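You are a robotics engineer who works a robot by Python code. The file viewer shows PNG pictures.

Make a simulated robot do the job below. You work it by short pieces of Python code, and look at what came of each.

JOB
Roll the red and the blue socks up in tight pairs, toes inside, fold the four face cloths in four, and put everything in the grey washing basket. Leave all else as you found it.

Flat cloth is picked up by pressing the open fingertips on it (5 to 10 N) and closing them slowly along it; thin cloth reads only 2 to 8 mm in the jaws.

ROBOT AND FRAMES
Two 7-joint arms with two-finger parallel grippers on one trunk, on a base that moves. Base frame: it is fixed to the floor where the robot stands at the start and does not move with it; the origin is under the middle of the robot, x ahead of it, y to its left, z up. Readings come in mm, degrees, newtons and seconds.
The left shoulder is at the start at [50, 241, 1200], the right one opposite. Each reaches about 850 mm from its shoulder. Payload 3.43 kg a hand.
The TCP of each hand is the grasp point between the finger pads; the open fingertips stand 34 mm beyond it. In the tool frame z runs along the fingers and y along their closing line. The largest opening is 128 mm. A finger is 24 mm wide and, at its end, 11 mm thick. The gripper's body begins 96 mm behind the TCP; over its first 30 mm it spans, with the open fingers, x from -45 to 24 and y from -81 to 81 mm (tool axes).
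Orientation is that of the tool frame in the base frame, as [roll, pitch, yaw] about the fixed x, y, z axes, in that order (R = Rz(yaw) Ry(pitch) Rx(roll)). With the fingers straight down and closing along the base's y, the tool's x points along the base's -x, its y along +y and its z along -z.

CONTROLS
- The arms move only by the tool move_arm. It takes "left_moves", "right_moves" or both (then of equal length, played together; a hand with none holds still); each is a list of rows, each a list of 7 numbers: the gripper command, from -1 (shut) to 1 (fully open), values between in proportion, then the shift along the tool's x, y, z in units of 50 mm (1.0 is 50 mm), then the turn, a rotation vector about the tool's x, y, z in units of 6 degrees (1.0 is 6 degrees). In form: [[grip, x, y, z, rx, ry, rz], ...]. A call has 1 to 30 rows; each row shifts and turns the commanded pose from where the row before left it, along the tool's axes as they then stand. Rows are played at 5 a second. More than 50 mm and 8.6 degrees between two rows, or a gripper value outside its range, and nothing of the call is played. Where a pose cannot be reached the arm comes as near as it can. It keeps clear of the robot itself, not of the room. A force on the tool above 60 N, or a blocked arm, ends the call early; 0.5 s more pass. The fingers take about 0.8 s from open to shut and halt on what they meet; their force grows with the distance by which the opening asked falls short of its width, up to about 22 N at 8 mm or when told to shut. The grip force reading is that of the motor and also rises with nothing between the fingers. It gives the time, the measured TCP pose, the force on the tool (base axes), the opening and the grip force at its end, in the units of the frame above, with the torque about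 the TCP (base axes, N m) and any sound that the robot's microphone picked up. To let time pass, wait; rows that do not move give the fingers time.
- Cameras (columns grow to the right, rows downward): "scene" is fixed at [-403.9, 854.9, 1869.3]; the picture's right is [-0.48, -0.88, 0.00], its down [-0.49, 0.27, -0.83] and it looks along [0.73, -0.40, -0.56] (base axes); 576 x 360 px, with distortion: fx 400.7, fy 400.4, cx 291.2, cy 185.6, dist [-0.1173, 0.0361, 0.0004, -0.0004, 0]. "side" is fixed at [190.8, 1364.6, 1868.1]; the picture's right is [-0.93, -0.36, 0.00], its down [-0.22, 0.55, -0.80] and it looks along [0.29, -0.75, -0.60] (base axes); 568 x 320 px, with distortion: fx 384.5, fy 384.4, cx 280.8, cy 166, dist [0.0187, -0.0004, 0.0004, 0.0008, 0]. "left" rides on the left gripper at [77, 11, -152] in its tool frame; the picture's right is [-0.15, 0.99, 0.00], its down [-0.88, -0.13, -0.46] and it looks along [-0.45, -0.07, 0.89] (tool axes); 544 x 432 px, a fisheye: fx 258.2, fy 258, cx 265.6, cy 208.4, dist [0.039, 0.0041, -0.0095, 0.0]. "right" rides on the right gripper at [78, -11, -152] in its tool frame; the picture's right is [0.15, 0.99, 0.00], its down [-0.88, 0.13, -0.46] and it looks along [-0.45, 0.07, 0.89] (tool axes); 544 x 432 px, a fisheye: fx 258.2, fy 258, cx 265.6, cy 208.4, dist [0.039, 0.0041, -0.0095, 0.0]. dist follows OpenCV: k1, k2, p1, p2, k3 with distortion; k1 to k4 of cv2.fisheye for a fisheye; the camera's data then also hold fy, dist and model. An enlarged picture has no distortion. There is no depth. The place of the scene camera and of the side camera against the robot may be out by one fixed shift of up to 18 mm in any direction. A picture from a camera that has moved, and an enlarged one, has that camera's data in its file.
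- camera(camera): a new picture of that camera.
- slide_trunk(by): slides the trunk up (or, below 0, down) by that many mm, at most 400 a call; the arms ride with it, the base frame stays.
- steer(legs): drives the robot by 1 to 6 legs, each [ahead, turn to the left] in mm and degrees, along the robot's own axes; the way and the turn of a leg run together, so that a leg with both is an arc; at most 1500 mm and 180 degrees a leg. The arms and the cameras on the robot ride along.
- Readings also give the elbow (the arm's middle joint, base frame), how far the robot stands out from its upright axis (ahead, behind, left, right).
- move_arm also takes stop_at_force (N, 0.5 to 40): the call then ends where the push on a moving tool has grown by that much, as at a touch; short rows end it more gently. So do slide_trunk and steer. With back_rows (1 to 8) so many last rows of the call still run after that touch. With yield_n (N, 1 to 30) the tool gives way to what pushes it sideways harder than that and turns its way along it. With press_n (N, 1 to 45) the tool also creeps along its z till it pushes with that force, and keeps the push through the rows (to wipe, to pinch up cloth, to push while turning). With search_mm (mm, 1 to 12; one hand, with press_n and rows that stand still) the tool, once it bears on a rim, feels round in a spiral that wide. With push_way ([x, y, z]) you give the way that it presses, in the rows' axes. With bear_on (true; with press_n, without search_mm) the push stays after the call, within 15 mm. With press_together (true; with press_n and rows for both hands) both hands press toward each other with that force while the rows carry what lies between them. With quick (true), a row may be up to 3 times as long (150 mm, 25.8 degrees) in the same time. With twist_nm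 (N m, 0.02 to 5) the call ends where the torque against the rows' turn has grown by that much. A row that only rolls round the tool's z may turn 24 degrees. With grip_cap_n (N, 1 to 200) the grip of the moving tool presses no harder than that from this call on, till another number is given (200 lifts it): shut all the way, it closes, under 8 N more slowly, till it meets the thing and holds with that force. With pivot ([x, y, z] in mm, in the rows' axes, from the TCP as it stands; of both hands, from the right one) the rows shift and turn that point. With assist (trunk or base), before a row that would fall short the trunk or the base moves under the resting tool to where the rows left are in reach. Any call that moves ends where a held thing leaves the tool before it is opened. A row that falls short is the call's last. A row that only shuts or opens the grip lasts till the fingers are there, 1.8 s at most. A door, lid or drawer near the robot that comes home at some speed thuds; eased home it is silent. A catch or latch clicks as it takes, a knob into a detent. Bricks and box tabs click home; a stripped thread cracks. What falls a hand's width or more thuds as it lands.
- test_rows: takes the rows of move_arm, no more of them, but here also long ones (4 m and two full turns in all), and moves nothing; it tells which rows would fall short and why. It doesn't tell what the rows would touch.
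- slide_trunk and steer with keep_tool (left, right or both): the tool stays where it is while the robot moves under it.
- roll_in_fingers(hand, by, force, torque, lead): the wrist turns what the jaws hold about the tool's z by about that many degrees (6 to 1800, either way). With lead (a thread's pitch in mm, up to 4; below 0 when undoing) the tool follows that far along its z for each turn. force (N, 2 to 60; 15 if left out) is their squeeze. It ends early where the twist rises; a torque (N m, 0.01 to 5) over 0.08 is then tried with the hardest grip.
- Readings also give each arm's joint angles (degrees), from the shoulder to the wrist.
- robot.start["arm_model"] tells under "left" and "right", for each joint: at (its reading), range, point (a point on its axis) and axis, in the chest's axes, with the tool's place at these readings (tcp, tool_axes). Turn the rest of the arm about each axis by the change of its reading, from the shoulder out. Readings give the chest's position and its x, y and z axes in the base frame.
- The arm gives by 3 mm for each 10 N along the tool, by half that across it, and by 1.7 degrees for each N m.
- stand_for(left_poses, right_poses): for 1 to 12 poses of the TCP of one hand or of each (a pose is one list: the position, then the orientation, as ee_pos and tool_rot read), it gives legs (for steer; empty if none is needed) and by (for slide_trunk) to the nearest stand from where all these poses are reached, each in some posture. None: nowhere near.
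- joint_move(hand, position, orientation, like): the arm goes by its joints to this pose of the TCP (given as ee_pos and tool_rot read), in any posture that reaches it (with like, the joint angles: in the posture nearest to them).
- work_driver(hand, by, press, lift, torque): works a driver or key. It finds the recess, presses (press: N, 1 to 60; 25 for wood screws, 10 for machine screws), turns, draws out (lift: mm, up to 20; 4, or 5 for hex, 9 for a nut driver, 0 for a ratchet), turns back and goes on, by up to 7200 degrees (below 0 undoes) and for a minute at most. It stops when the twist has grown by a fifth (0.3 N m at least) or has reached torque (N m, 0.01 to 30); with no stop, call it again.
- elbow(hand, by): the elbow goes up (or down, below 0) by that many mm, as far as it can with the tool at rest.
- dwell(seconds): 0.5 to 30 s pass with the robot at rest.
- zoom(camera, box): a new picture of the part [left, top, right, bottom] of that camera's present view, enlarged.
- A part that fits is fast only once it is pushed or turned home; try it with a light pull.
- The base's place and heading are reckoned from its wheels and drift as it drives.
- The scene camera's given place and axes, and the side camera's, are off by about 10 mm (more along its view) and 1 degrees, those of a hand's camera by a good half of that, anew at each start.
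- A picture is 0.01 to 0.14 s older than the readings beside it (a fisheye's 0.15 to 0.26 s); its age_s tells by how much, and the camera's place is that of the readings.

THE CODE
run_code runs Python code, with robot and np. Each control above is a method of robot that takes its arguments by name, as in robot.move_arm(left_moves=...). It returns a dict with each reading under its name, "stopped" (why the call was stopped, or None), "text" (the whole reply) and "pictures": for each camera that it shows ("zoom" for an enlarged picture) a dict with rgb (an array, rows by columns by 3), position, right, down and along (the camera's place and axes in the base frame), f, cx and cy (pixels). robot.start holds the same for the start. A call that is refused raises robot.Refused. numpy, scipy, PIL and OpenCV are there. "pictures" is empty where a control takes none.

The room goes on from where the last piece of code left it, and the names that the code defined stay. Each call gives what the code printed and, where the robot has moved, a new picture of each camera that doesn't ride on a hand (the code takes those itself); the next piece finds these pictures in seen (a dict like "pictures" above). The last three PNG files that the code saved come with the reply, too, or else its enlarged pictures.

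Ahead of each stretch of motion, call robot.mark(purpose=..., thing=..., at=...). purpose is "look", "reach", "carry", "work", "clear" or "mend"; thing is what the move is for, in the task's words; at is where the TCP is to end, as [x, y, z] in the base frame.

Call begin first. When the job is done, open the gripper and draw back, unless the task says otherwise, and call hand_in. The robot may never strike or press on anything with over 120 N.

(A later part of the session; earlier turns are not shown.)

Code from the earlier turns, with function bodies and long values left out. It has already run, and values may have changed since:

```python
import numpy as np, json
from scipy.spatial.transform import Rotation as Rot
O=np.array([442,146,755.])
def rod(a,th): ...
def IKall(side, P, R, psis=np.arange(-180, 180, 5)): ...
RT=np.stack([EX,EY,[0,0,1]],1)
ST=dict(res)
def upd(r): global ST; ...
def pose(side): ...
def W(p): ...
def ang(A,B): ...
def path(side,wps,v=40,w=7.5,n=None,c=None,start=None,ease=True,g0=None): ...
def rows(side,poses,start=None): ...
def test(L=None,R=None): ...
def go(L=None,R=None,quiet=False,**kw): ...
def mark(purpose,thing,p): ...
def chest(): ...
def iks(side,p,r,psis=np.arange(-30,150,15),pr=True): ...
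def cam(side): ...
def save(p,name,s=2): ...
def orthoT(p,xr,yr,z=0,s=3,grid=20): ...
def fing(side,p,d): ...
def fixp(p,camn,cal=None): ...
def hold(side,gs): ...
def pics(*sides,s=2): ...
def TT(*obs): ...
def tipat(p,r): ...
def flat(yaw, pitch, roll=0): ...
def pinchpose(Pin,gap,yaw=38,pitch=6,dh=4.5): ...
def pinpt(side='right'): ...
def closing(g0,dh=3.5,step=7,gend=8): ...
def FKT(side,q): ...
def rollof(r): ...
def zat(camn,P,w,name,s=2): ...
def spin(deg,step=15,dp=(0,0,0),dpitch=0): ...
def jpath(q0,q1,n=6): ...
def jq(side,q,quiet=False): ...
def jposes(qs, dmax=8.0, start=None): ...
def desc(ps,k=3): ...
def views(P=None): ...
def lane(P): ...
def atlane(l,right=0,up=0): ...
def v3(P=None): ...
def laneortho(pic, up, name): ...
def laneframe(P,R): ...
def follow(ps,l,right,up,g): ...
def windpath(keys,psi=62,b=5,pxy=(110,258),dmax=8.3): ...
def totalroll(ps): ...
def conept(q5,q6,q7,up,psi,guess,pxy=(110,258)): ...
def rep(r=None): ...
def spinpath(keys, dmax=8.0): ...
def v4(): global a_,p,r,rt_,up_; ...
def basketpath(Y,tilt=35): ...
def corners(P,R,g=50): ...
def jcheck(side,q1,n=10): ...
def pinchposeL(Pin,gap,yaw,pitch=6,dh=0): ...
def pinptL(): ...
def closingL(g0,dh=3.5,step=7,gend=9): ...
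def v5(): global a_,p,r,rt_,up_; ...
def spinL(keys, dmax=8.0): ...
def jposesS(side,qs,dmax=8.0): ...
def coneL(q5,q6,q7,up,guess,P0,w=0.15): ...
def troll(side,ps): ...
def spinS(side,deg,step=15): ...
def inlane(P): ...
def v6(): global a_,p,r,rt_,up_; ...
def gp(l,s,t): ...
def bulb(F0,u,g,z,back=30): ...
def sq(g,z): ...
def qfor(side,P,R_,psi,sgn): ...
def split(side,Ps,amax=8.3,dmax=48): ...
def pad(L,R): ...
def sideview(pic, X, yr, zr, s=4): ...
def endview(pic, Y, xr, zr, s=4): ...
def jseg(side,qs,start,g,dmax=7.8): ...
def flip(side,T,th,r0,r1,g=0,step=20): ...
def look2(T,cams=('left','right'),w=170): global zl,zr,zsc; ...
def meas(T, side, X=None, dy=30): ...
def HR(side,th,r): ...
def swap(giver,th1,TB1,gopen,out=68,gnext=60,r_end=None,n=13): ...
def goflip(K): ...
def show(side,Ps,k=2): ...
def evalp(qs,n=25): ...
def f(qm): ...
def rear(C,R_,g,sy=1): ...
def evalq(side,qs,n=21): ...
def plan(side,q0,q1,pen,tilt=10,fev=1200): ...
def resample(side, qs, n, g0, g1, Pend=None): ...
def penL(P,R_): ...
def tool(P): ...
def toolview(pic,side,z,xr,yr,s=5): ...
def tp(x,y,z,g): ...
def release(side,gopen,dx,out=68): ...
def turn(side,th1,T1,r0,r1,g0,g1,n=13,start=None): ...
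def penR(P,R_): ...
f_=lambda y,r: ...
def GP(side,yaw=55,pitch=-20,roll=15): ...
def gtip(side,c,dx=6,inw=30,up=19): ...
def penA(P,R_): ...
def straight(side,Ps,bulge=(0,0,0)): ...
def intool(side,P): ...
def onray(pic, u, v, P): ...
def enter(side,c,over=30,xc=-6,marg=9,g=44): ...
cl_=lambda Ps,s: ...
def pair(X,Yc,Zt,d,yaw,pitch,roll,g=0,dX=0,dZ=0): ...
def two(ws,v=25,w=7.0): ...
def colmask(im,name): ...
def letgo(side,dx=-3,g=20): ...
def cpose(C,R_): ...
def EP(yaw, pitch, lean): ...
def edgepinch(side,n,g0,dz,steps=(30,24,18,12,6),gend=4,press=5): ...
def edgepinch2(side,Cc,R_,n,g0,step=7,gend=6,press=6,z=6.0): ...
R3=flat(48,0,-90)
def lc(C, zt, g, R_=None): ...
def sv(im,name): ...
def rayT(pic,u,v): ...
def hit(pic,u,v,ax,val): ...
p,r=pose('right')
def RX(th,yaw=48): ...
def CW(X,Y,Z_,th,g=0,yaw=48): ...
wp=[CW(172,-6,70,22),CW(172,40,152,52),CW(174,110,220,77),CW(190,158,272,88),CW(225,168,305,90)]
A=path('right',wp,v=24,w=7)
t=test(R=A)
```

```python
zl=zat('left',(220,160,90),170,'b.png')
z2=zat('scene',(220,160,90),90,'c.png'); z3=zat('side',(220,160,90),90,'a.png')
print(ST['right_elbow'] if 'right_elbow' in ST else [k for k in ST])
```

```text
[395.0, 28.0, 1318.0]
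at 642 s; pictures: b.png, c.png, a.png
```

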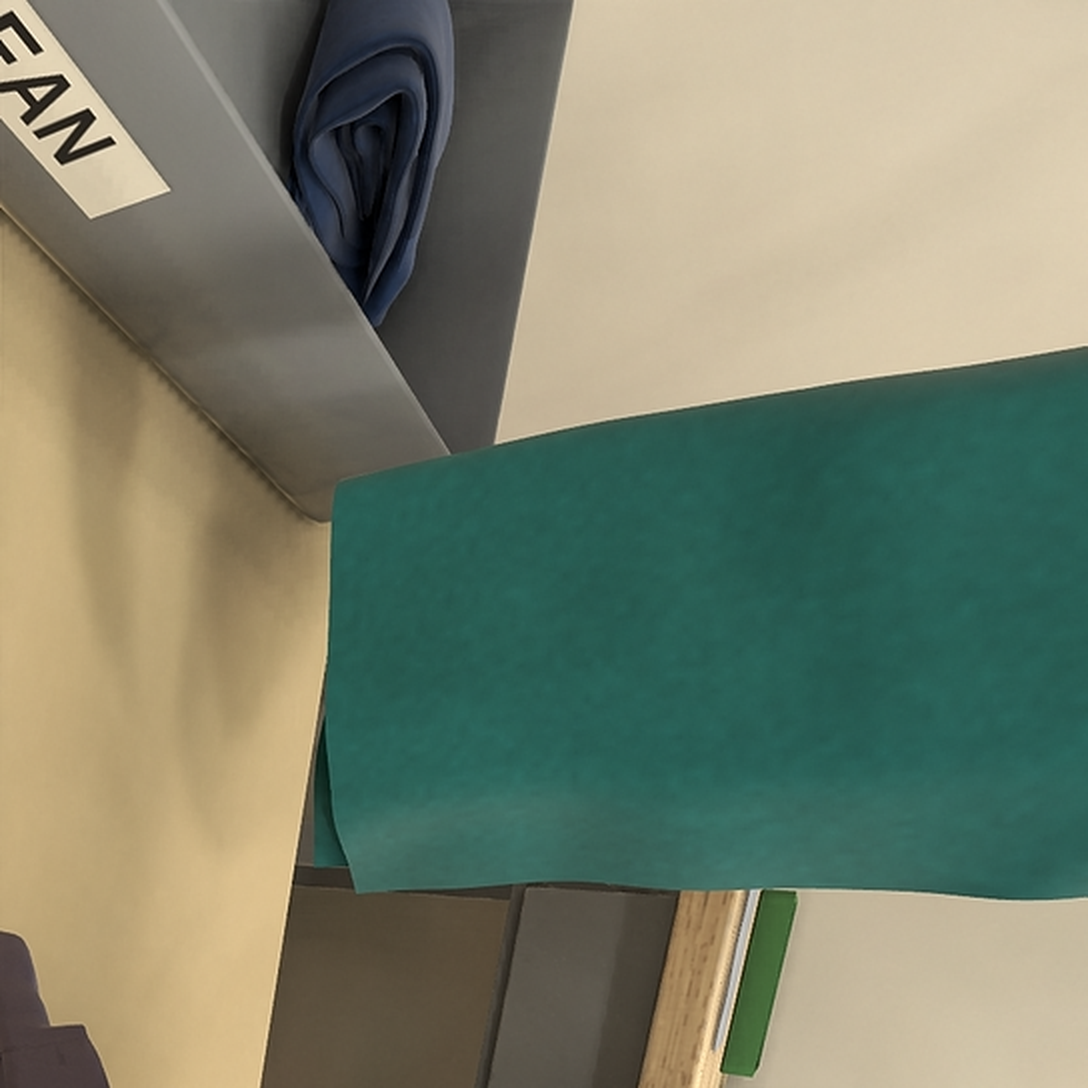

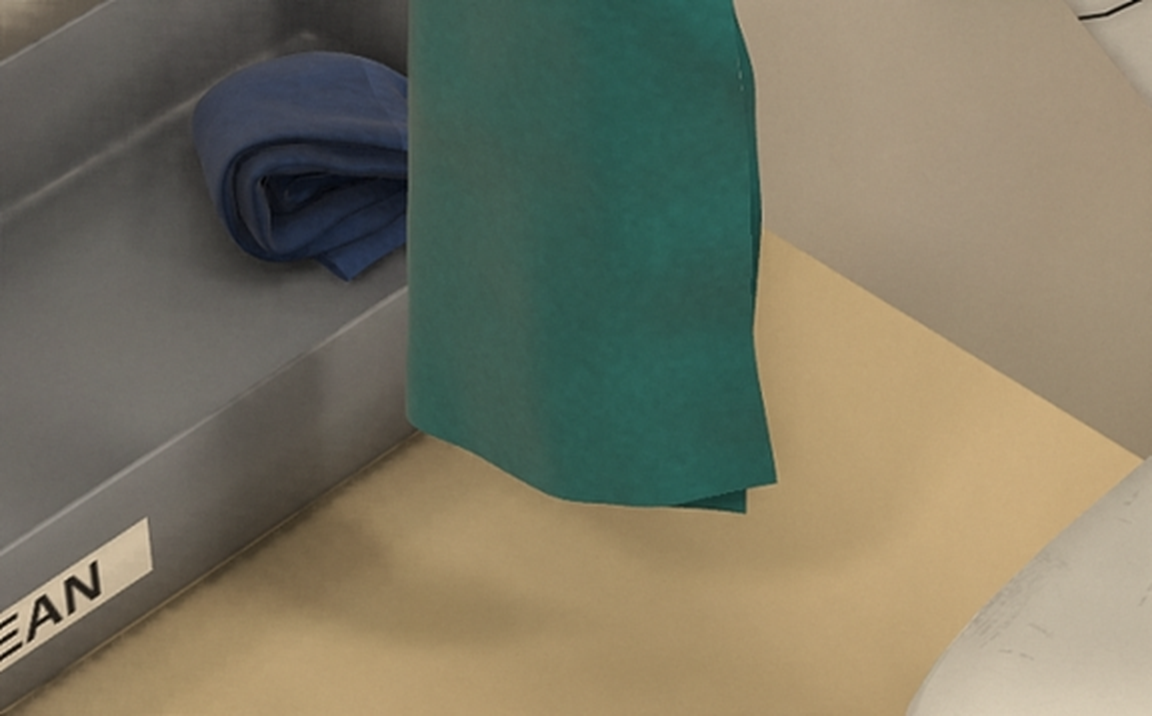

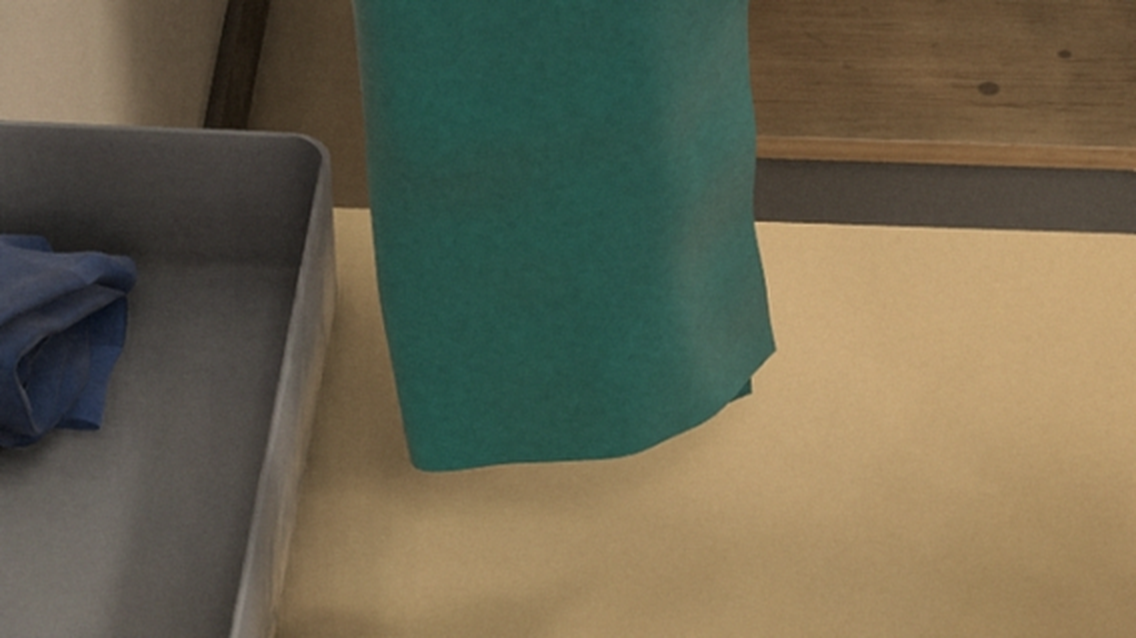

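```python
print('near top layer',TT((zl,357,892),(z2,776,483)),TT((zl,357,892),(z3,776,350)),TT((z2,776,483),(z3,776,350)))
print('near low layer',TT((zl,314,865),(z2,746,513)),TT((zl,314,865),(z3,751,393)))
print('far',TT((zl,336,484),(z2,411,425)),TT((zl,336,484),(z3,415,467)))
```

```text
near top layer (array([154.1, 148.7,  80.4]), [4.3, 4.3]) (array([155.9, 164.8,  88.5]), [0.5, 0.5]) (array([156.3, 144.2,  69.5]), [0.7, 0.7])
near low layer (array([161.6, 154.2,  67.2]), [4.3, 4.3]) (array([163. , 172.1,  76.6]), [0.2, 0.2])
far (array([257.5, 202.7,  74.6]), [4.7, 4.7]) (array([261.2, 209.8,  78.5]), [2.7, 2.7])
at 642 s; pictures: none, as the robot has not moved
```

```python
pr_=fixp(cam('right'),'right'); save(pr_,'a.png'); zr=zat('right',(235,175,130),130,'b.png')
```

```text
at 642 s; pictures: a.png, b.png
```

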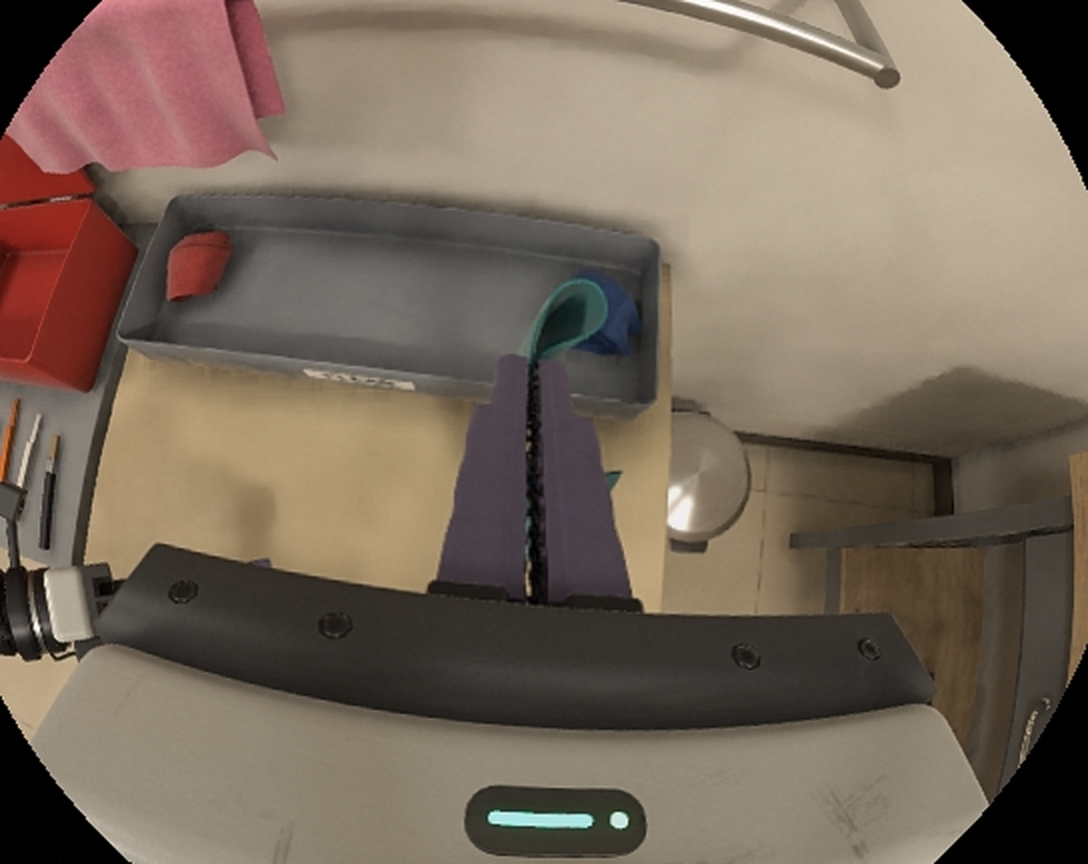

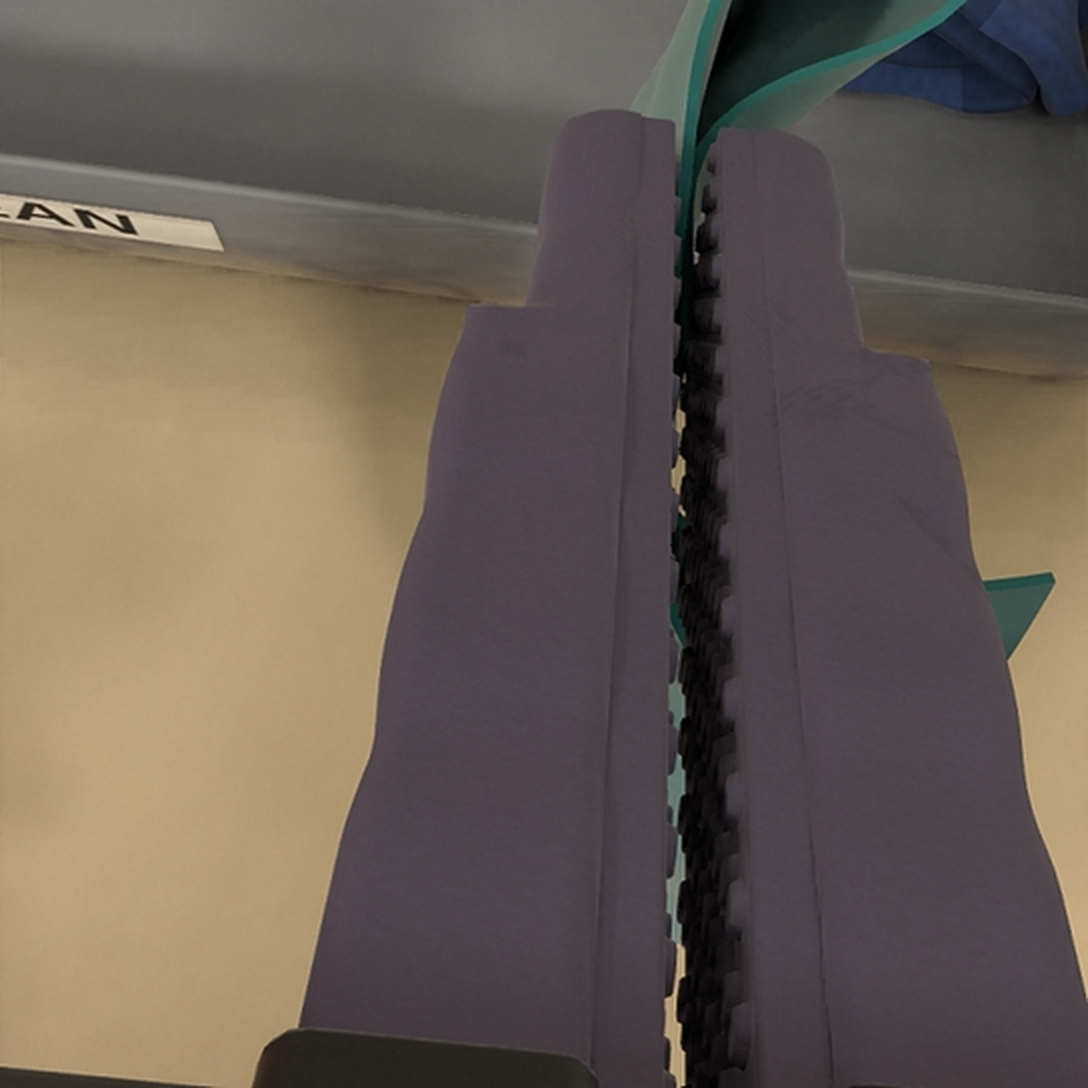

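```python
def hull(P,R_,g=4):
    pts=[(x,y,z) for x in(-12,12) for y in(-g/2-11,g/2+11) for z in np.linspace(34,-6,5)]+[(x,y,z) for x in(-12,12) for y in(-g/2-18,g/2+18) for z in np.linspace(-6,-96,10)]
    pts+=[(x,y,z) for x in(-23,24) for y in(-80,0,80) for z in np.linspace(-96,-200,8)]+[(-45,y,z) for y in(-20,20) for z in(-96,-135)]+[(x,y,z) for x in(50,75,100) for y in(-32,32) for z in np.linspace(-135,-175,4)]
    return P+np.array(pts)@R_.T
def clr(A):
    a=[];b=[]
    for P,R_,g in A:
        c=hull(P,R_,max(g,4)); a.append(np.hypot(c[:,0]-392,c[:,2]-385).min()-6)
        # rim: line X=319,Z=67
        Pp=np.array([P+R_@np.array([x,y,z]) for x in(-12,12) for y in(-max(g,4)/2-18,max(g,4)/2+18) for z in np.linspace(-6,-96,31)]); c=np.r_[c,Pp]
        b.append(np.hypot(c[:,0]-319,c[:,2]-67).min())
    return np.round(a).astype(int).tolist(),np.round(b).astype(int).tolist()
wp=[CW(290,172,319,90,0,44),CW(372,176,318,90,0,42),CW(398,176,300,90,0,44),CW(408,172,254,90,0,46)]
A=path('right',wp,v=20,w=7); print(len(A),clr(A)[0]); t=test(R=A)
```

```text
13 [147, 128, 109, 91, 75, 61, 48, 36, 28, 27, 33, 43, 44]
test 13 rows: right hand would fall short: row 7, 8, 9, 10, 12 (row 7: joint 1, 2 at its end (1 is at the shoulder); short by 7.0 mm and 0.0 degrees; another posture of the arm reaches the last pose; with assist the robot looks for a place from which the rows are in reach)
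at 642 s; pictures: scene, side
```

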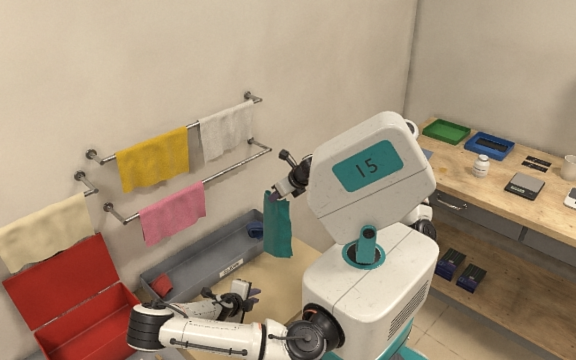

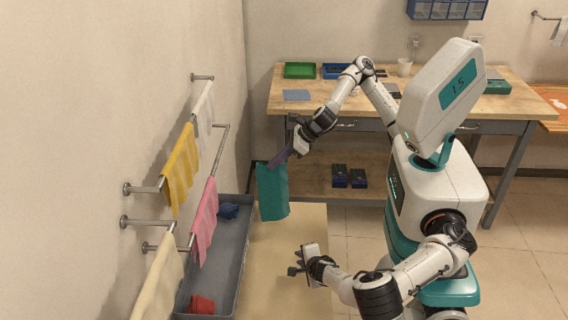

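```python
p,r=pose('right'); so=iks('right',p,r,np.arange(30,200,15))
print([ (j['range']) for j in robot.start['arm_model']['right']['joints']] if 'joints' in robot.start['arm_model']['right'] else robot.start['arm_model']['right'].keys())
so=iks('right',*wp[1][:2],np.arange(30,200,15))
```

```text
right [210.69 167.83 338.5 ]
    75 [  85.   36.  -57.  117.   57. -107. -114.] elb [  4. -91. 366.] m 8
    75 [  85.   36.  -57.  117. -123.  107.   66.] elb [  4. -91. 366.] m 8
    90 [ 100.   41.  -74.  117.   66.  -95. -108.] elb [ -15. -112.  425.] m 20
    90 [ 100.   41.  -74.  117. -114.   95.   72.] elb [ -15. -112.  425.] m 20
    105 [ 117.   42.  -94.  117.   74.  -83. -103.] elb [ -40. -118.  485.] m 27
    105 [ 117.   42.  -94.  117. -106.   83.   77.] elb [ -40. -118.  485.] m 27
    105 [ -63.  138.   86.  117.   74.  -83. -103.] elb [ -40. -118.  485.] m 3
    105 [ -63.  138.   86.  117. -106.   83.   77.] elb [ -40. -118.  485.] m 3
    120 [ 133.   39. -112.  117.   80.  -70. -100.] elb [ -69. -107.  542.] m 27
    120 [ 133.   39. -112.  117. -100.   70.   80.] elb [ -69. -107.  542.] m 27
    120 [ -47.  141.   68.  117.   80.  -70. -100.] elb [ -69. -107.  542.] m 6
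    120 [ -47.  141.   68.  117. -100.   70.   80.] elb [ -69. -107.  542.] m 6
    135 [ 147.   33. -129.  117.   87.  -58.  -99.] elb [-99. -80. 593.] m 18
    135 [ 147.   33. -129.  117.  -93.   58.   81.] elb [-99. -80. 593.] m 18
    135 [-33. 147.  51. 117.  87. -58. -99.] elb [-99. -80. 593.] m 0
    135 [-33. 147.  51. 117. -93.  58.  81.] elb [-99. -80. 593.] m 0
    150 [ 157.   24. -142.  117.   95.  -45.  -99.] elb [-129.  -39.  635.] m 5
    150 [ 157.   24. -142.  117.  -85.   45.   81.] elb [-129.  -39.  635.] m 5
dict_keys(['at', 'range', 'point', 'axis', 'slides', 'tcp', 'tool_axes'])
right [354.76 176.   349.67]
    30 [  67.    6.  -24.   88.   13. -103. -155.] elb [ 34.  55. 274.] m 12
    45 [  73.   14.  -36.   88.   26. -100. -145.] elb [ 36.  11. 301.] m 15
    45 [  73.   14.  -36.   88. -154.  100.   35.] elb [ 36.  11. 301.] m 10
    60 [  80.   22.  -50.   88.   37.  -94. -136.] elb [ 33. -24. 338.] m 21
    60 [  80.   22.  -50.   88. -143.   94.   44.] elb [ 33. -24. 338.] m 21
    75 [  89.   27.  -65.   88.   48.  -87. -128.] elb [ 26. -50. 382.] m 28
    75 [  89.   27.  -65.   88. -132.   87.   52.] elb [ 26. -50. 382.] m 28
    90 [ 100.   30.  -81.   88.   58.  -78. -122.] elb [ 15. -63. 430.] m 37
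    90 [ 100.   30.  -81.   88. -122.   78.   58.] elb [ 15. -63. 430.] m 37
    105 [ 112.   30.  -98.   88.   67.  -69. -117.] elb [ -0. -64. 479.] m 46
    105 [ 112.   30.  -98.   88. -113.   69.   63.] elb [ -0. -64. 479.] m 46
    120 [ 123.   28. -115.   88.   76.  -59. -113.] elb [-17. -51. 526.] m 32
    120 [ 123.   28. -115.   88. -104.   59.   67.] elb [-17. -51. 526.] m 32
    135 [ 133.   22. -130.   88.   86.  -49. -111.] elb [-35. -26. 567.] m 17
    135 [ 133.   22. -130.   88.  -94.   49.   69.] elb [-35. -26. 567.] m 17
    150 [ 140.   15. -143.   88.   97.  -38. -111.] elb [-53.   9. 600.] m 4
    150 [ 140.   15. -143.   88.  -83.   38.   69.] elb [-53.   9. 600.] m 4
at 642 s; pictures: none, as the robot has not moved
```

```python
am=robot.start['arm_model']['right']; print(am['range']); c,Ach=chest()
q=np.array(ST['right_joint angles'],float)
for q2 in (90,):
    qq=q.copy(); qq[1]=q2; P_,R_,pts=FKT('right',qq); print([np.round(x) for x in pts])
P_,R_,pts=FKT('right',q); print([np.round(x) for x in pts])
```

```text
[[-66.0, 170.0], [-23.0, 147.0], [-147.0, 147.0], [2.0, 144.0], [-164.0, 164.0], [-115.0, 115.0], [-172.0, 172.0]]
[array([-258.,   75.,  376.]), array([-258.,   75.,  376.]), array([-258.,   75.,  376.]), array([-238., -235.,  383.]), array([-154., -211.,  413.]), array([  21., -114.,  476.]), array([  60., -109.,  437.])]
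[array([-258.,   75.,  376.]), array([-258.,   75.,  376.]), array([-258.,   75.,  376.]), array([-80., -98., 563.]), array([-29., -21., 556.]), array([ 52., 167., 513.]), array([ 89., 167., 473.])]
at 642 s; pictures: none, as the robot has not moved
```

```python
def tq(wps):
    t=robot.test_rows(right_moves=rows('right',wps))['text']; return t
tail=[CW(290,172,319,90,0,44),CW(372,176,318,90,0,42),CW(398,176,300,90,0,44),CW(408,172,254,90,0,46),CW(408,290,130,90,0,48),CW(408,190,25,90,0,48)]
for X1,Y1,Z1,th in [(180,70,290,45),(180,40,280,30),(170,0,260,20),(150,-20,260,10),(200,60,260,10),(220,100,270,0),(150,60,270,0),(120,-40,250,30),(100,-60,200,30),(170,-60,150,20)]:
    print((X1,Y1,Z1,th),tq([CW(X1,Y1,Z1,th)]+[CW((X1+290)/2+20,(Y1+172)/2+20,300,(th+90)/2)]+tail)[:150])
```

```text
(180, 70, 290, 45) right hand would fall short: row 4, 5, 6, 7, 8 (row 4: joint 1, 2 at its end (1 is at the shoulder); short by 28.0 mm and 1.0 degrees; another posture
(180, 40, 280, 30) right hand would fall short: row 4, 5, 6, 7, 8 (row 4: joint 1, 2 at its end (1 is at the shoulder); short by 28.0 mm and 1.0 degrees; another posture
(170, 0, 260, 20) right hand would fall short: row 4, 5, 6, 7, 8 (row 4: joint 1, 2 at its end (1 is at the shoulder); short by 28.0 mm and 1.0 degrees; another posture
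(150, -20, 260, 10) right hand would fall short: row 4, 5, 6, 7, 8 (row 4: joint 1, 2 at its end (1 is at the shoulder); short by 28.0 mm and 1.0 degrees; another posture
(200, 60, 260, 10) right hand would fall short: row 4, 5, 6, 7, 8 (row 4: joint 1, 2 at its end (1 is at the shoulder); short by 28.0 mm and 1.0 degrees; another posture
(220, 100, 270, 0) right hand would fall short: row 4, 5, 6, 7, 8 (row 4: joint 1, 2 at its end (1 is at the shoulder); short by 28.0 mm and 1.0 degrees; another posture
(150, 60, 270, 0) right hand would fall short: row 4, 5, 6, 7, 8 (row 4: joint 1, 2 at its end (1 is at the shoulder); short by 28.0 mm and 1.0 degrees; another posture
(120, -40, 250, 30) right hand would fall short: row 4, 5, 6, 7, 8 (row 4: joint 1, 2 at its end (1 is at the shoulder); short by 28.0 mm and 1.0 degrees; another posture
(100, -60, 200, 30) right hand would fall short: row 4, 5, 6, 7, 8 (row 4: joint 1, 2 at its end (1 is at the shoulder); short by 28.0 mm and 1.0 degrees; another posture
(170, -60, 150, 20) right hand would fall short: row 4, 5, 6, 7, 8 (row 4: joint 1, 2 at its end (1 is at the shoulder); short by 28.0 mm and 1.0 degrees; another posture
at 642 s; pictures: scene, side
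```

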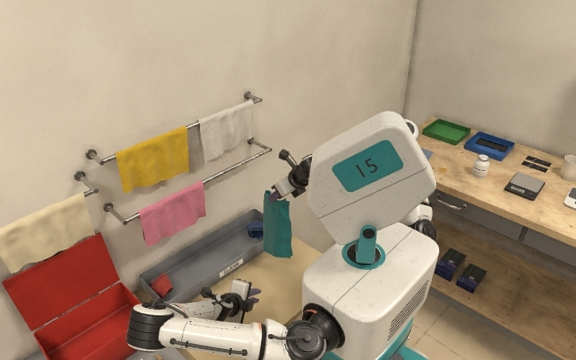

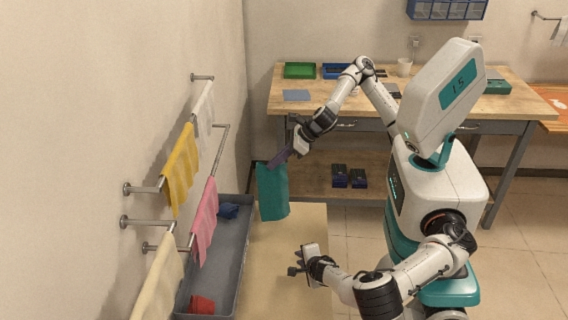

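```python
def polemiss(side,P,R_):
    c,A_=chest(); out=[]
    for ps,q,E in IKall(side,A_.T@(np.array(P,float)-c),A_.T@R_,np.arange(60,150,1.0)):
        if q[5]>0 and q[1]<=90.01: out.append((abs(q[1]-90),ps,q.round(0),(A_@E+c).round()))
    out.sort(key=lambda t:t[0]); return out[0] if out else None
for Y1 in (90,80,75,70,65,60):
    P_,R_,_=CW(180,Y1,300,45); print(Y1,polemiss('right',P_,R_))
```

```text
90 (np.float64(1.994302783268381), np.float64(75.0), array([108.,  88., -93., 127., -83.,  43.,  60.]), array([-227., -234.,  385.]))
80 (np.float64(0.7827180425354641), np.float64(74.0), array([104.,  89., -89., 126., -81.,  44.,  57.]), array([-233., -234.,  383.]))
75 (np.float64(0.5734670735626537), np.float64(73.0), array([ 36.,  89., -21., 126., -80.,  44.,  55.]), array([-236., -235.,  379.]))
70 (np.float64(0.3936444472109315), np.float64(73.0), array([-47.,  90.,  62., 125., -79.,  44.,  54.]), array([-239., -235.,  380.]))
65 (np.float64(1.1372776749861373), np.float64(72.0), array([-36.,  89.,  51., 125., -78.,  45.,  52.]), array([-241., -235.,  377.]))
60 (np.float64(1.4532959637914473), np.float64(72.0), array([-60.,  89.,  75., 124., -77.,  45.,  51.]), array([-244., -235.,  378.]))
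at 642 s; pictures: none, as the robot has not moved
```

```python
w=CW(180,76,300,45); A=path('right',[w],v=22,w=7); t=test(R=A)
mark('mend','teal face cloth',w[0]); r_=go(R=A)
el=RT.T@(np.array(ST['right_elbow'])-O); print('elbow',el.round(), polemiss('right',*pose('right')))
```

```text
test 8 rows: every row is in reach
L p [110.4 383.9  94.5] z [ 0.29 -0.72 -0.63] x [0.93 0.38 0.  ] F [-2.9  1.4  1.4] gap 20.1 gf 0.0 q [ 110.   44. -144.  122.  -28.   -5.   23.]
R p [166.6  51.7 324.5] z [ 0.67  0.52 -0.53] x [ 0.74 -0.47  0.48] F [ 3.7  1.1 -1.7] gap 2.7 gf 21.8 q [-41.  91.  56. 126. -80.  44.  55.]
t 644.0 stopped None chestz 1131.5 {}
elbow [-235. -234.  384.] (np.float64(0.6410055559256875), np.float64(74.0), array([ 144.,   89., -129.,  126.,  -80.,   44.,   56.]), array([-235., -235.,  384.]))
at 644 s; pictures: scene, side
```

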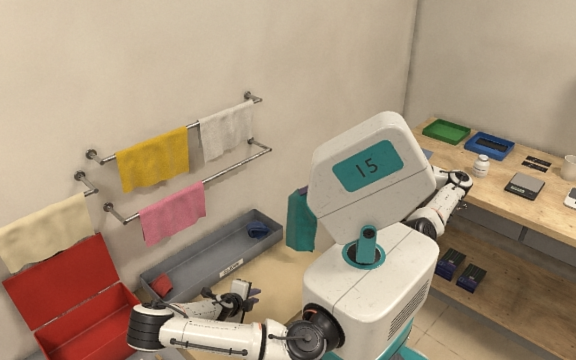

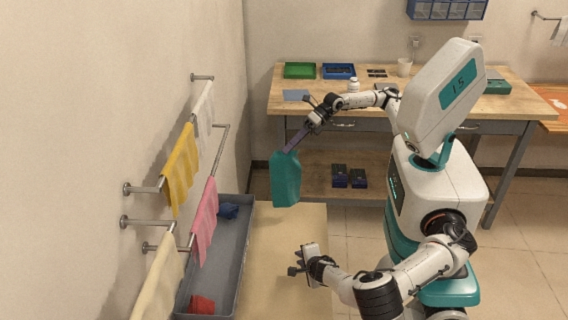

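```python
r_=upd(robot.elbow(hand='right',by=-90)); rep(r_); print(r_['text'][:300])
el=RT.T@(np.array(ST['right_elbow'])-O); print('elbow',el.round())
wp=[CW(235,135,314,70,0,46),CW(305,170,319,90,0,44),CW(372,176,318,90,0,42),CW(398,176,300,90,0,44),CW(408,172,254,90,0,46)]
A=path('right',wp,v=20,w=7); print(len(A),clr(A)[0]); t=test(R=A)
print(tq(wp+tail[-2:]))
```

```text
L p [110.4 383.9  94.4] z [ 0.29 -0.72 -0.63] x [0.93 0.38 0.  ] F [-2.8  1.1  1.5] gap 20.1 gf 0.0 q [ 110.   44. -144.  122.  -28.   -5.   23.]
R p [166.8  52.1 324.5] z [ 0.67  0.52 -0.53] x [ 0.74 -0.47  0.48] F [ 4.   0.2 -2.6] gap 2.7 gf 22.5 q [-41.  91.  56. 126. -80.  44.  56.]
t 646.0 stopped None chestz 1131.5 {'right hand out of reach, approached as far as the arm can': 'row 1'}
time_s: 646.0
left_ee_pos: [429.8, 545.3, 849.4]
left_tool_rot: [128.9, -0.1, 39.9]
left_ft_force: [-3.0, 0.2, 1.5]
left_torque: [-0.02, -0.53, 0.7]
left_finger_gap: 20.1
left_gripper_force: 0.0
left_joint angles: [110.0, 44.0, -143.6, 122.0, -27.6, -5.1, 22.6]
left_elbow: [170.0, 863.0, 1195.0]
rig
elbow [-235. -234.  385.]
18 [193, 183, 171, 160, 147, 134, 120, 106, 91, 76, 62, 49, 37, 28, 27, 33, 43, 44]
test 18 rows: right hand would fall short: row 13, 14, 15, 17 (row 13: joint 1, 2 at its end (1 is at the shoulder); short by 20.0 mm and 1.0 degrees; another posture of the arm reaches the last pose; with assist the robot looks for a place from which the rows are in reach)
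right hand would fall short: row 3, 4, 5, 6, 7 (row 3: joint 1, 2 at its end (1 is at the shoulder); short by 23.0 mm and 1.0 degrees; another posture of the arm reaches the last pose; with assist the robot looks for a place from which the rows are in reach)
at 646 s; pictures: scene, side
```

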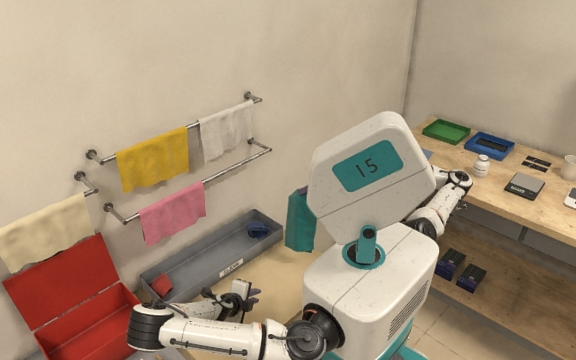

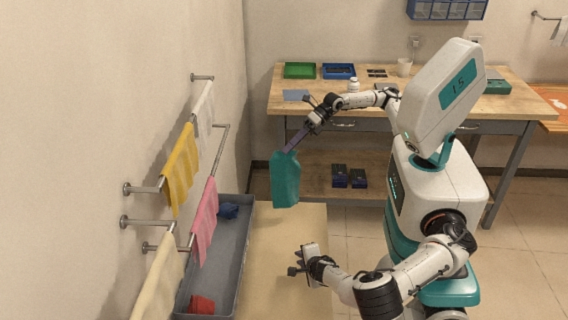

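```python
print(r_['text'][-500:])
q0=np.array(ST['right_joint angles'],float)
for w in [CW(180,76,300,45),CW(192,88,304,50),CW(205,100,306,55)]:
  for psi in (55,65,72):
    try: q1=qfor('right',w[0],w[1],psi,1)
    except Exception as e: print('none'); continue
    if q1[1]>90: continue
    dev=[];an=[]
    for t_ in np.linspace(0,1,21):
        P_,R_,_=FKT('right',q0+(q1-q0)*t_); tip=P_+34*R_[:,2]; p0,r0=pose('right'); dev.append(np.linalg.norm(tip-((p0+34*r0[:,2])*(1-t_)+(w[0]+34*w[1][:,2])*t_))); an.append(ang(R_,r0))
    print(w[0].round(),psi,q1.round(),round(max(dev)),round(max(an)))
```

```text
.4, -2.6]
right_torque: [0.14, 0.39, 0.14]
right_finger_gap: 2.7
right_gripper_force: 22.5
right_joint angles: [-41.1, 90.7, 56.2, 125.9, -80.4, 43.9, 55.6]
right_elbow: [290.0, -149.0, 1140.0]
right hand out of reach, approached as far as the arm can: row 1
trunk travel left (down, up): [-303.0, 99.0]
robot x, y, heading: [49.0, 351.6, 18.2]
stands out: [510.0, 280.0, 520.0, 610.0]
chest position: [50.4, 352.2, 1131.5]
chest axes: [[0.9504, 0.3111, 0.0], [-0.3111, 0.9504, 0.0], [0.0, 0.0, 1.0]]
[166.  52. 324.] 55 [ 21.  74.   3. 126. -90.  61.  57.] 32 4
[166.  52. 324.] 65 [ 19.  82.  -0. 126. -85.  52.  57.] 16 2
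[166.  52. 324.] 72 [ 27.  88. -12. 126. -81.  45.  56.] 5 1
[178.  67. 330.] 55 [ 40.  71. -14. 125. -95.  66.  61.] 44 5
[178.  67. 330.] 65 [ 53.  79. -31. 125. -91.  57.  61.] 28 5
[178.  67. 330.] 72 [ 83.  83. -64. 125. -88.  51.  61.] 18 5
[191.  81. 333.] 55 [  54.   66.  -25.  124. -101.   73.   63.] 58 10
[191.  81. 333.] 65 [ 68.  73. -43. 124. -97.  64.  64.] 42 10
[191.  81. 333.] 72 [ 87.  77. -65. 124. -94.  58.  65.] 31 10
at 646 s; pictures: none, as the robot has not moved
```

```python
def jm(side,P,R_,like):
    rpy=Rot.from_matrix(RT@R_).as_euler('xyz',degrees=True)
    return upd(robot.joint_move(hand=side,position=W(P),orientation=[float(x) for x in rpy],like=[float(x) for x in like]))
w=CW(192,88,304,50); q1=qfor('right',w[0],w[1],66,1); print(q1.round())
try:
    r_=jm('right',w[0],w[1],q1); rep(r_)
except robot.Refused as e: print('refused',e)
A=path('right',wp,v=20,w=7); print(len(A),clr(A)[0]); t=test(R=A)
print(tq(wp+tail[-2:]))
```

```text
[ 56.  80. -34. 125. -91.  57.  62.]
L p [110.4 383.9  94.3] z [ 0.29 -0.72 -0.63] x [0.93 0.38 0.  ] F [-2.4  1.1  1.2] gap 20.1 gf 0.2 q [ 110.   44. -144.  122.  -28.   -5.   22.]
R p [178.3  66.5 329.2] z [ 0.67  0.48 -0.57] x [ 0.74 -0.43  0.51] F [ 3.1 -1.4 -1.9] gap 2.7 gf 21.7 q [ 52.  79. -30. 125. -91.  57.  61.]
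t 649.7 stopped None chestz 1132.1 {}
17 [181, 171, 159, 147, 134, 120, 106, 91, 76, 62, 49, 37, 28, 27, 33, 43, 44]
test 17 rows: every row is in reach
every row is in reach
at 650 s; pictures: scene, side
```

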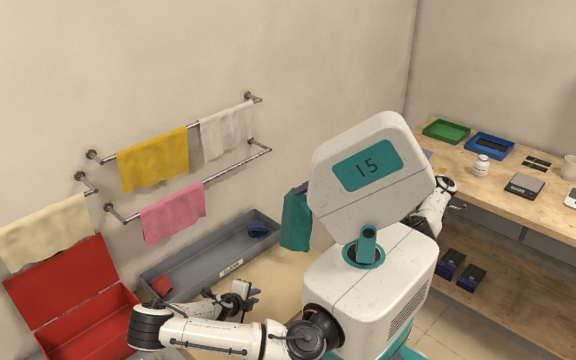

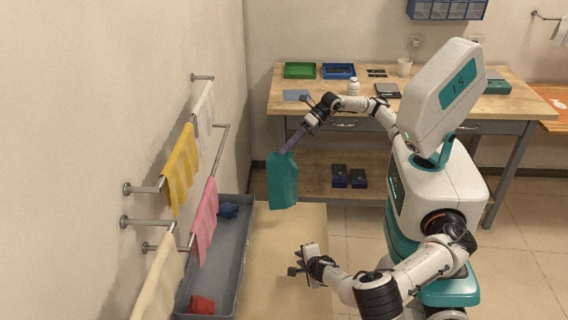

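```python
mark('carry','teal face cloth',wp[-1][0]); r_=go(R=A)
z2=zat('scene',(408,190,120),170,'c.png'); z3=zat('side',(408,190,120),170,'a.png'); pr_=fixp(cam('right'),'right'); save(pr_,'b.png')
```

```text
L p [110.6 384.   94.4] z [ 0.29 -0.72 -0.63] x [0.93 0.38 0.  ] F [-2.8  1.   2. ] gap 20.1 gf 0.0 q [ 110.   44. -144.  122.  -28.   -5.   23.]
R p [393.6 171.5 285.9] z [ 0.7  -0.01 -0.72] x [0.72 0.   0.7 ] F [1.5 0.4 0.4] gap 2.7 gf 21.4 q [  84.   24.  -66.   77. -134.   80.   47.]
t 653.8 stopped None chestz 1130.8 {}
at 655 s; pictures: scene, side, c.png, a.png, b.png
```

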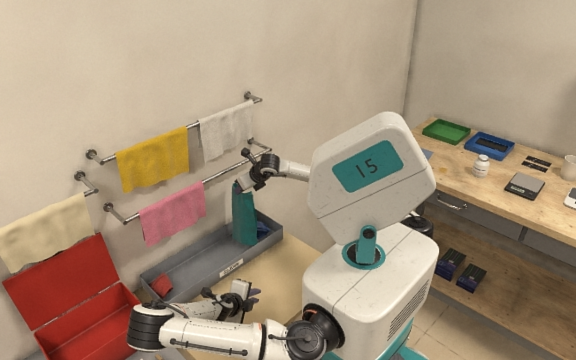

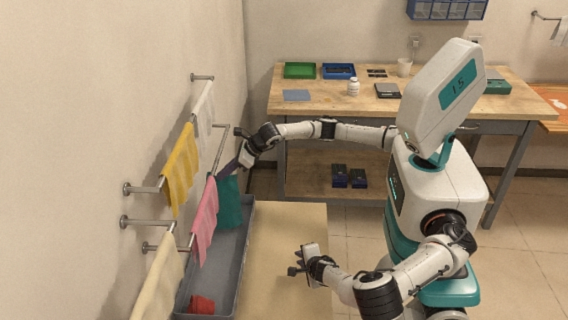

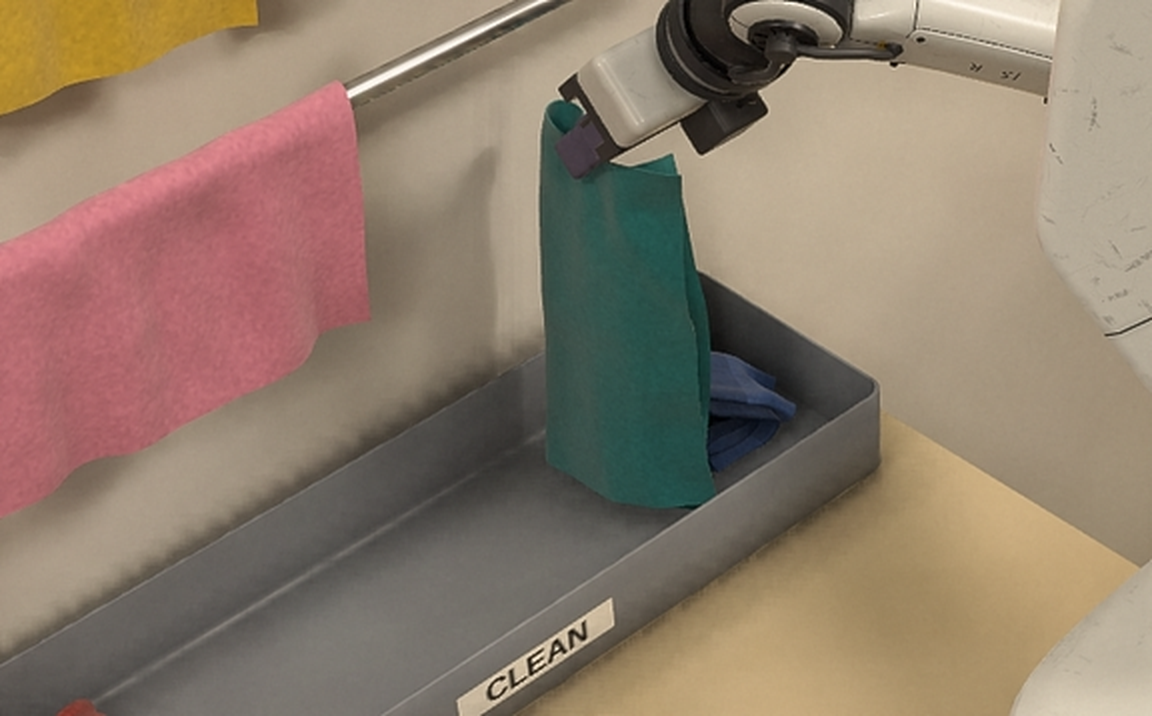

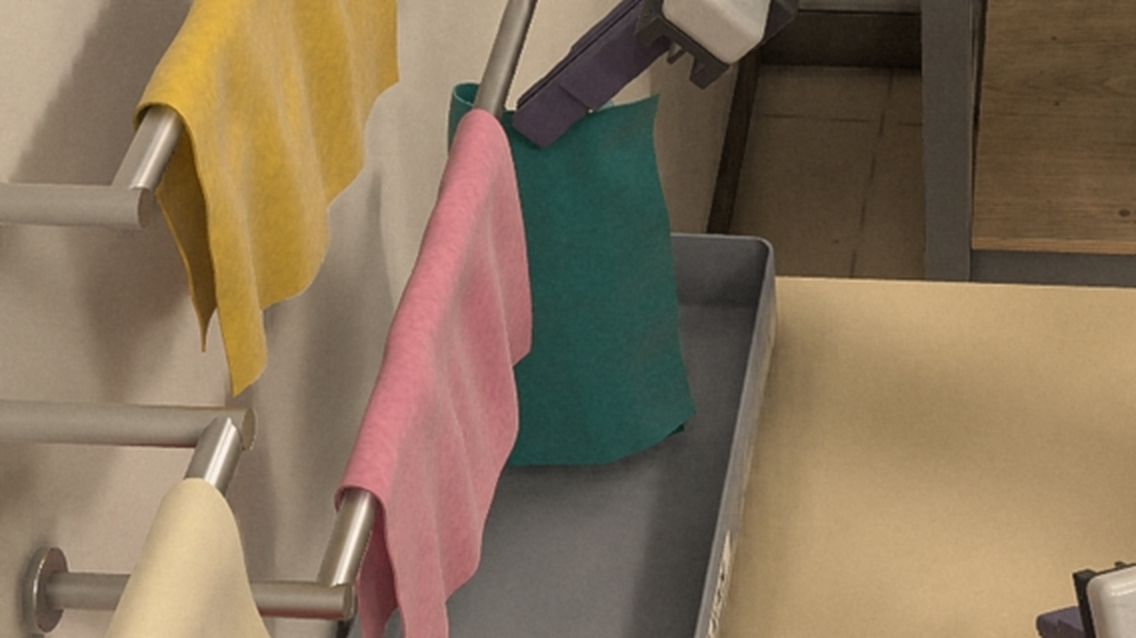

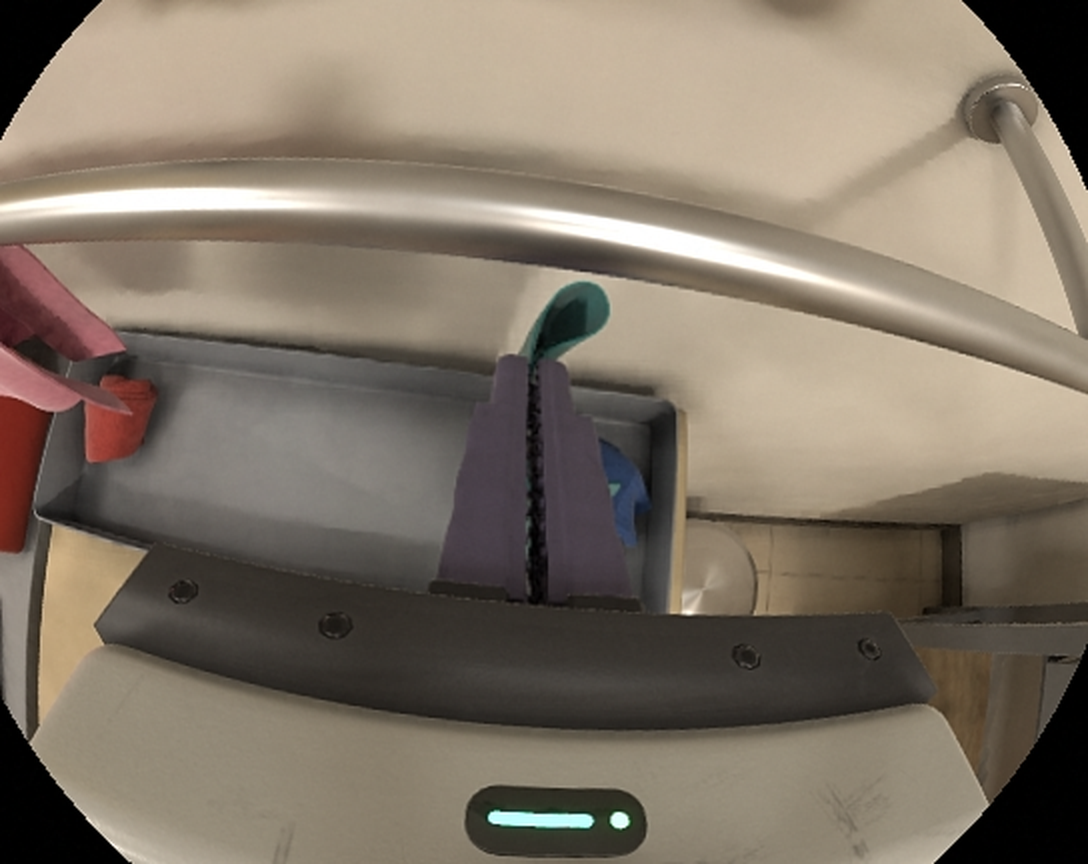

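```python
wp=[CW(408,186,236,90,0,46),CW(408,217,214,90,0,47),CW(408,262,172,90,0,48),CW(408,304,128,90,0,48)]
A=path('right',wp,v=16,w=7); print(len(A),clr(A)); t=test(R=A)
mark('work','teal face cloth',wp[-1][0]); r_=go(R=A)
pr_=fixp(cam('right'),'right'); sv(orthoT(pr_,(300,510),(100,380),z=8,s=3.5),'b.png')
z2=zat('scene',(408,250,50),130,'c.png'); save(pr_,'a.png')
```

```text
13 ([46, 45, 39, 32, 23, 15, 9, 10, 17, 23, 31, 38, 42], [201, 191, 183, 175, 167, 159, 150, 142, 134, 126, 118, 111, 107])
test 13 rows: every row is in reach
L p [110.5 383.9  94.5] z [ 0.29 -0.72 -0.63] x [0.93 0.38 0.  ] F [-2.7  1.   2. ] gap 20.1 gf 0.1 q [ 110.   44. -144.  122.  -28.   -5.   23.]
R p [392.3 304.4 161.4] z [ 0.67  0.   -0.75] x [ 0.75 -0.    0.67] F [ 1.3 -0.4  0.5] gap 2.7 gf 22.0 q [  76.    4.  -73.   61. -144.   72.   58.]
t 658.1 stopped None chestz 1130.8 {}
at 658 s; pictures: scene, side, b.png, c.png, a.png
```

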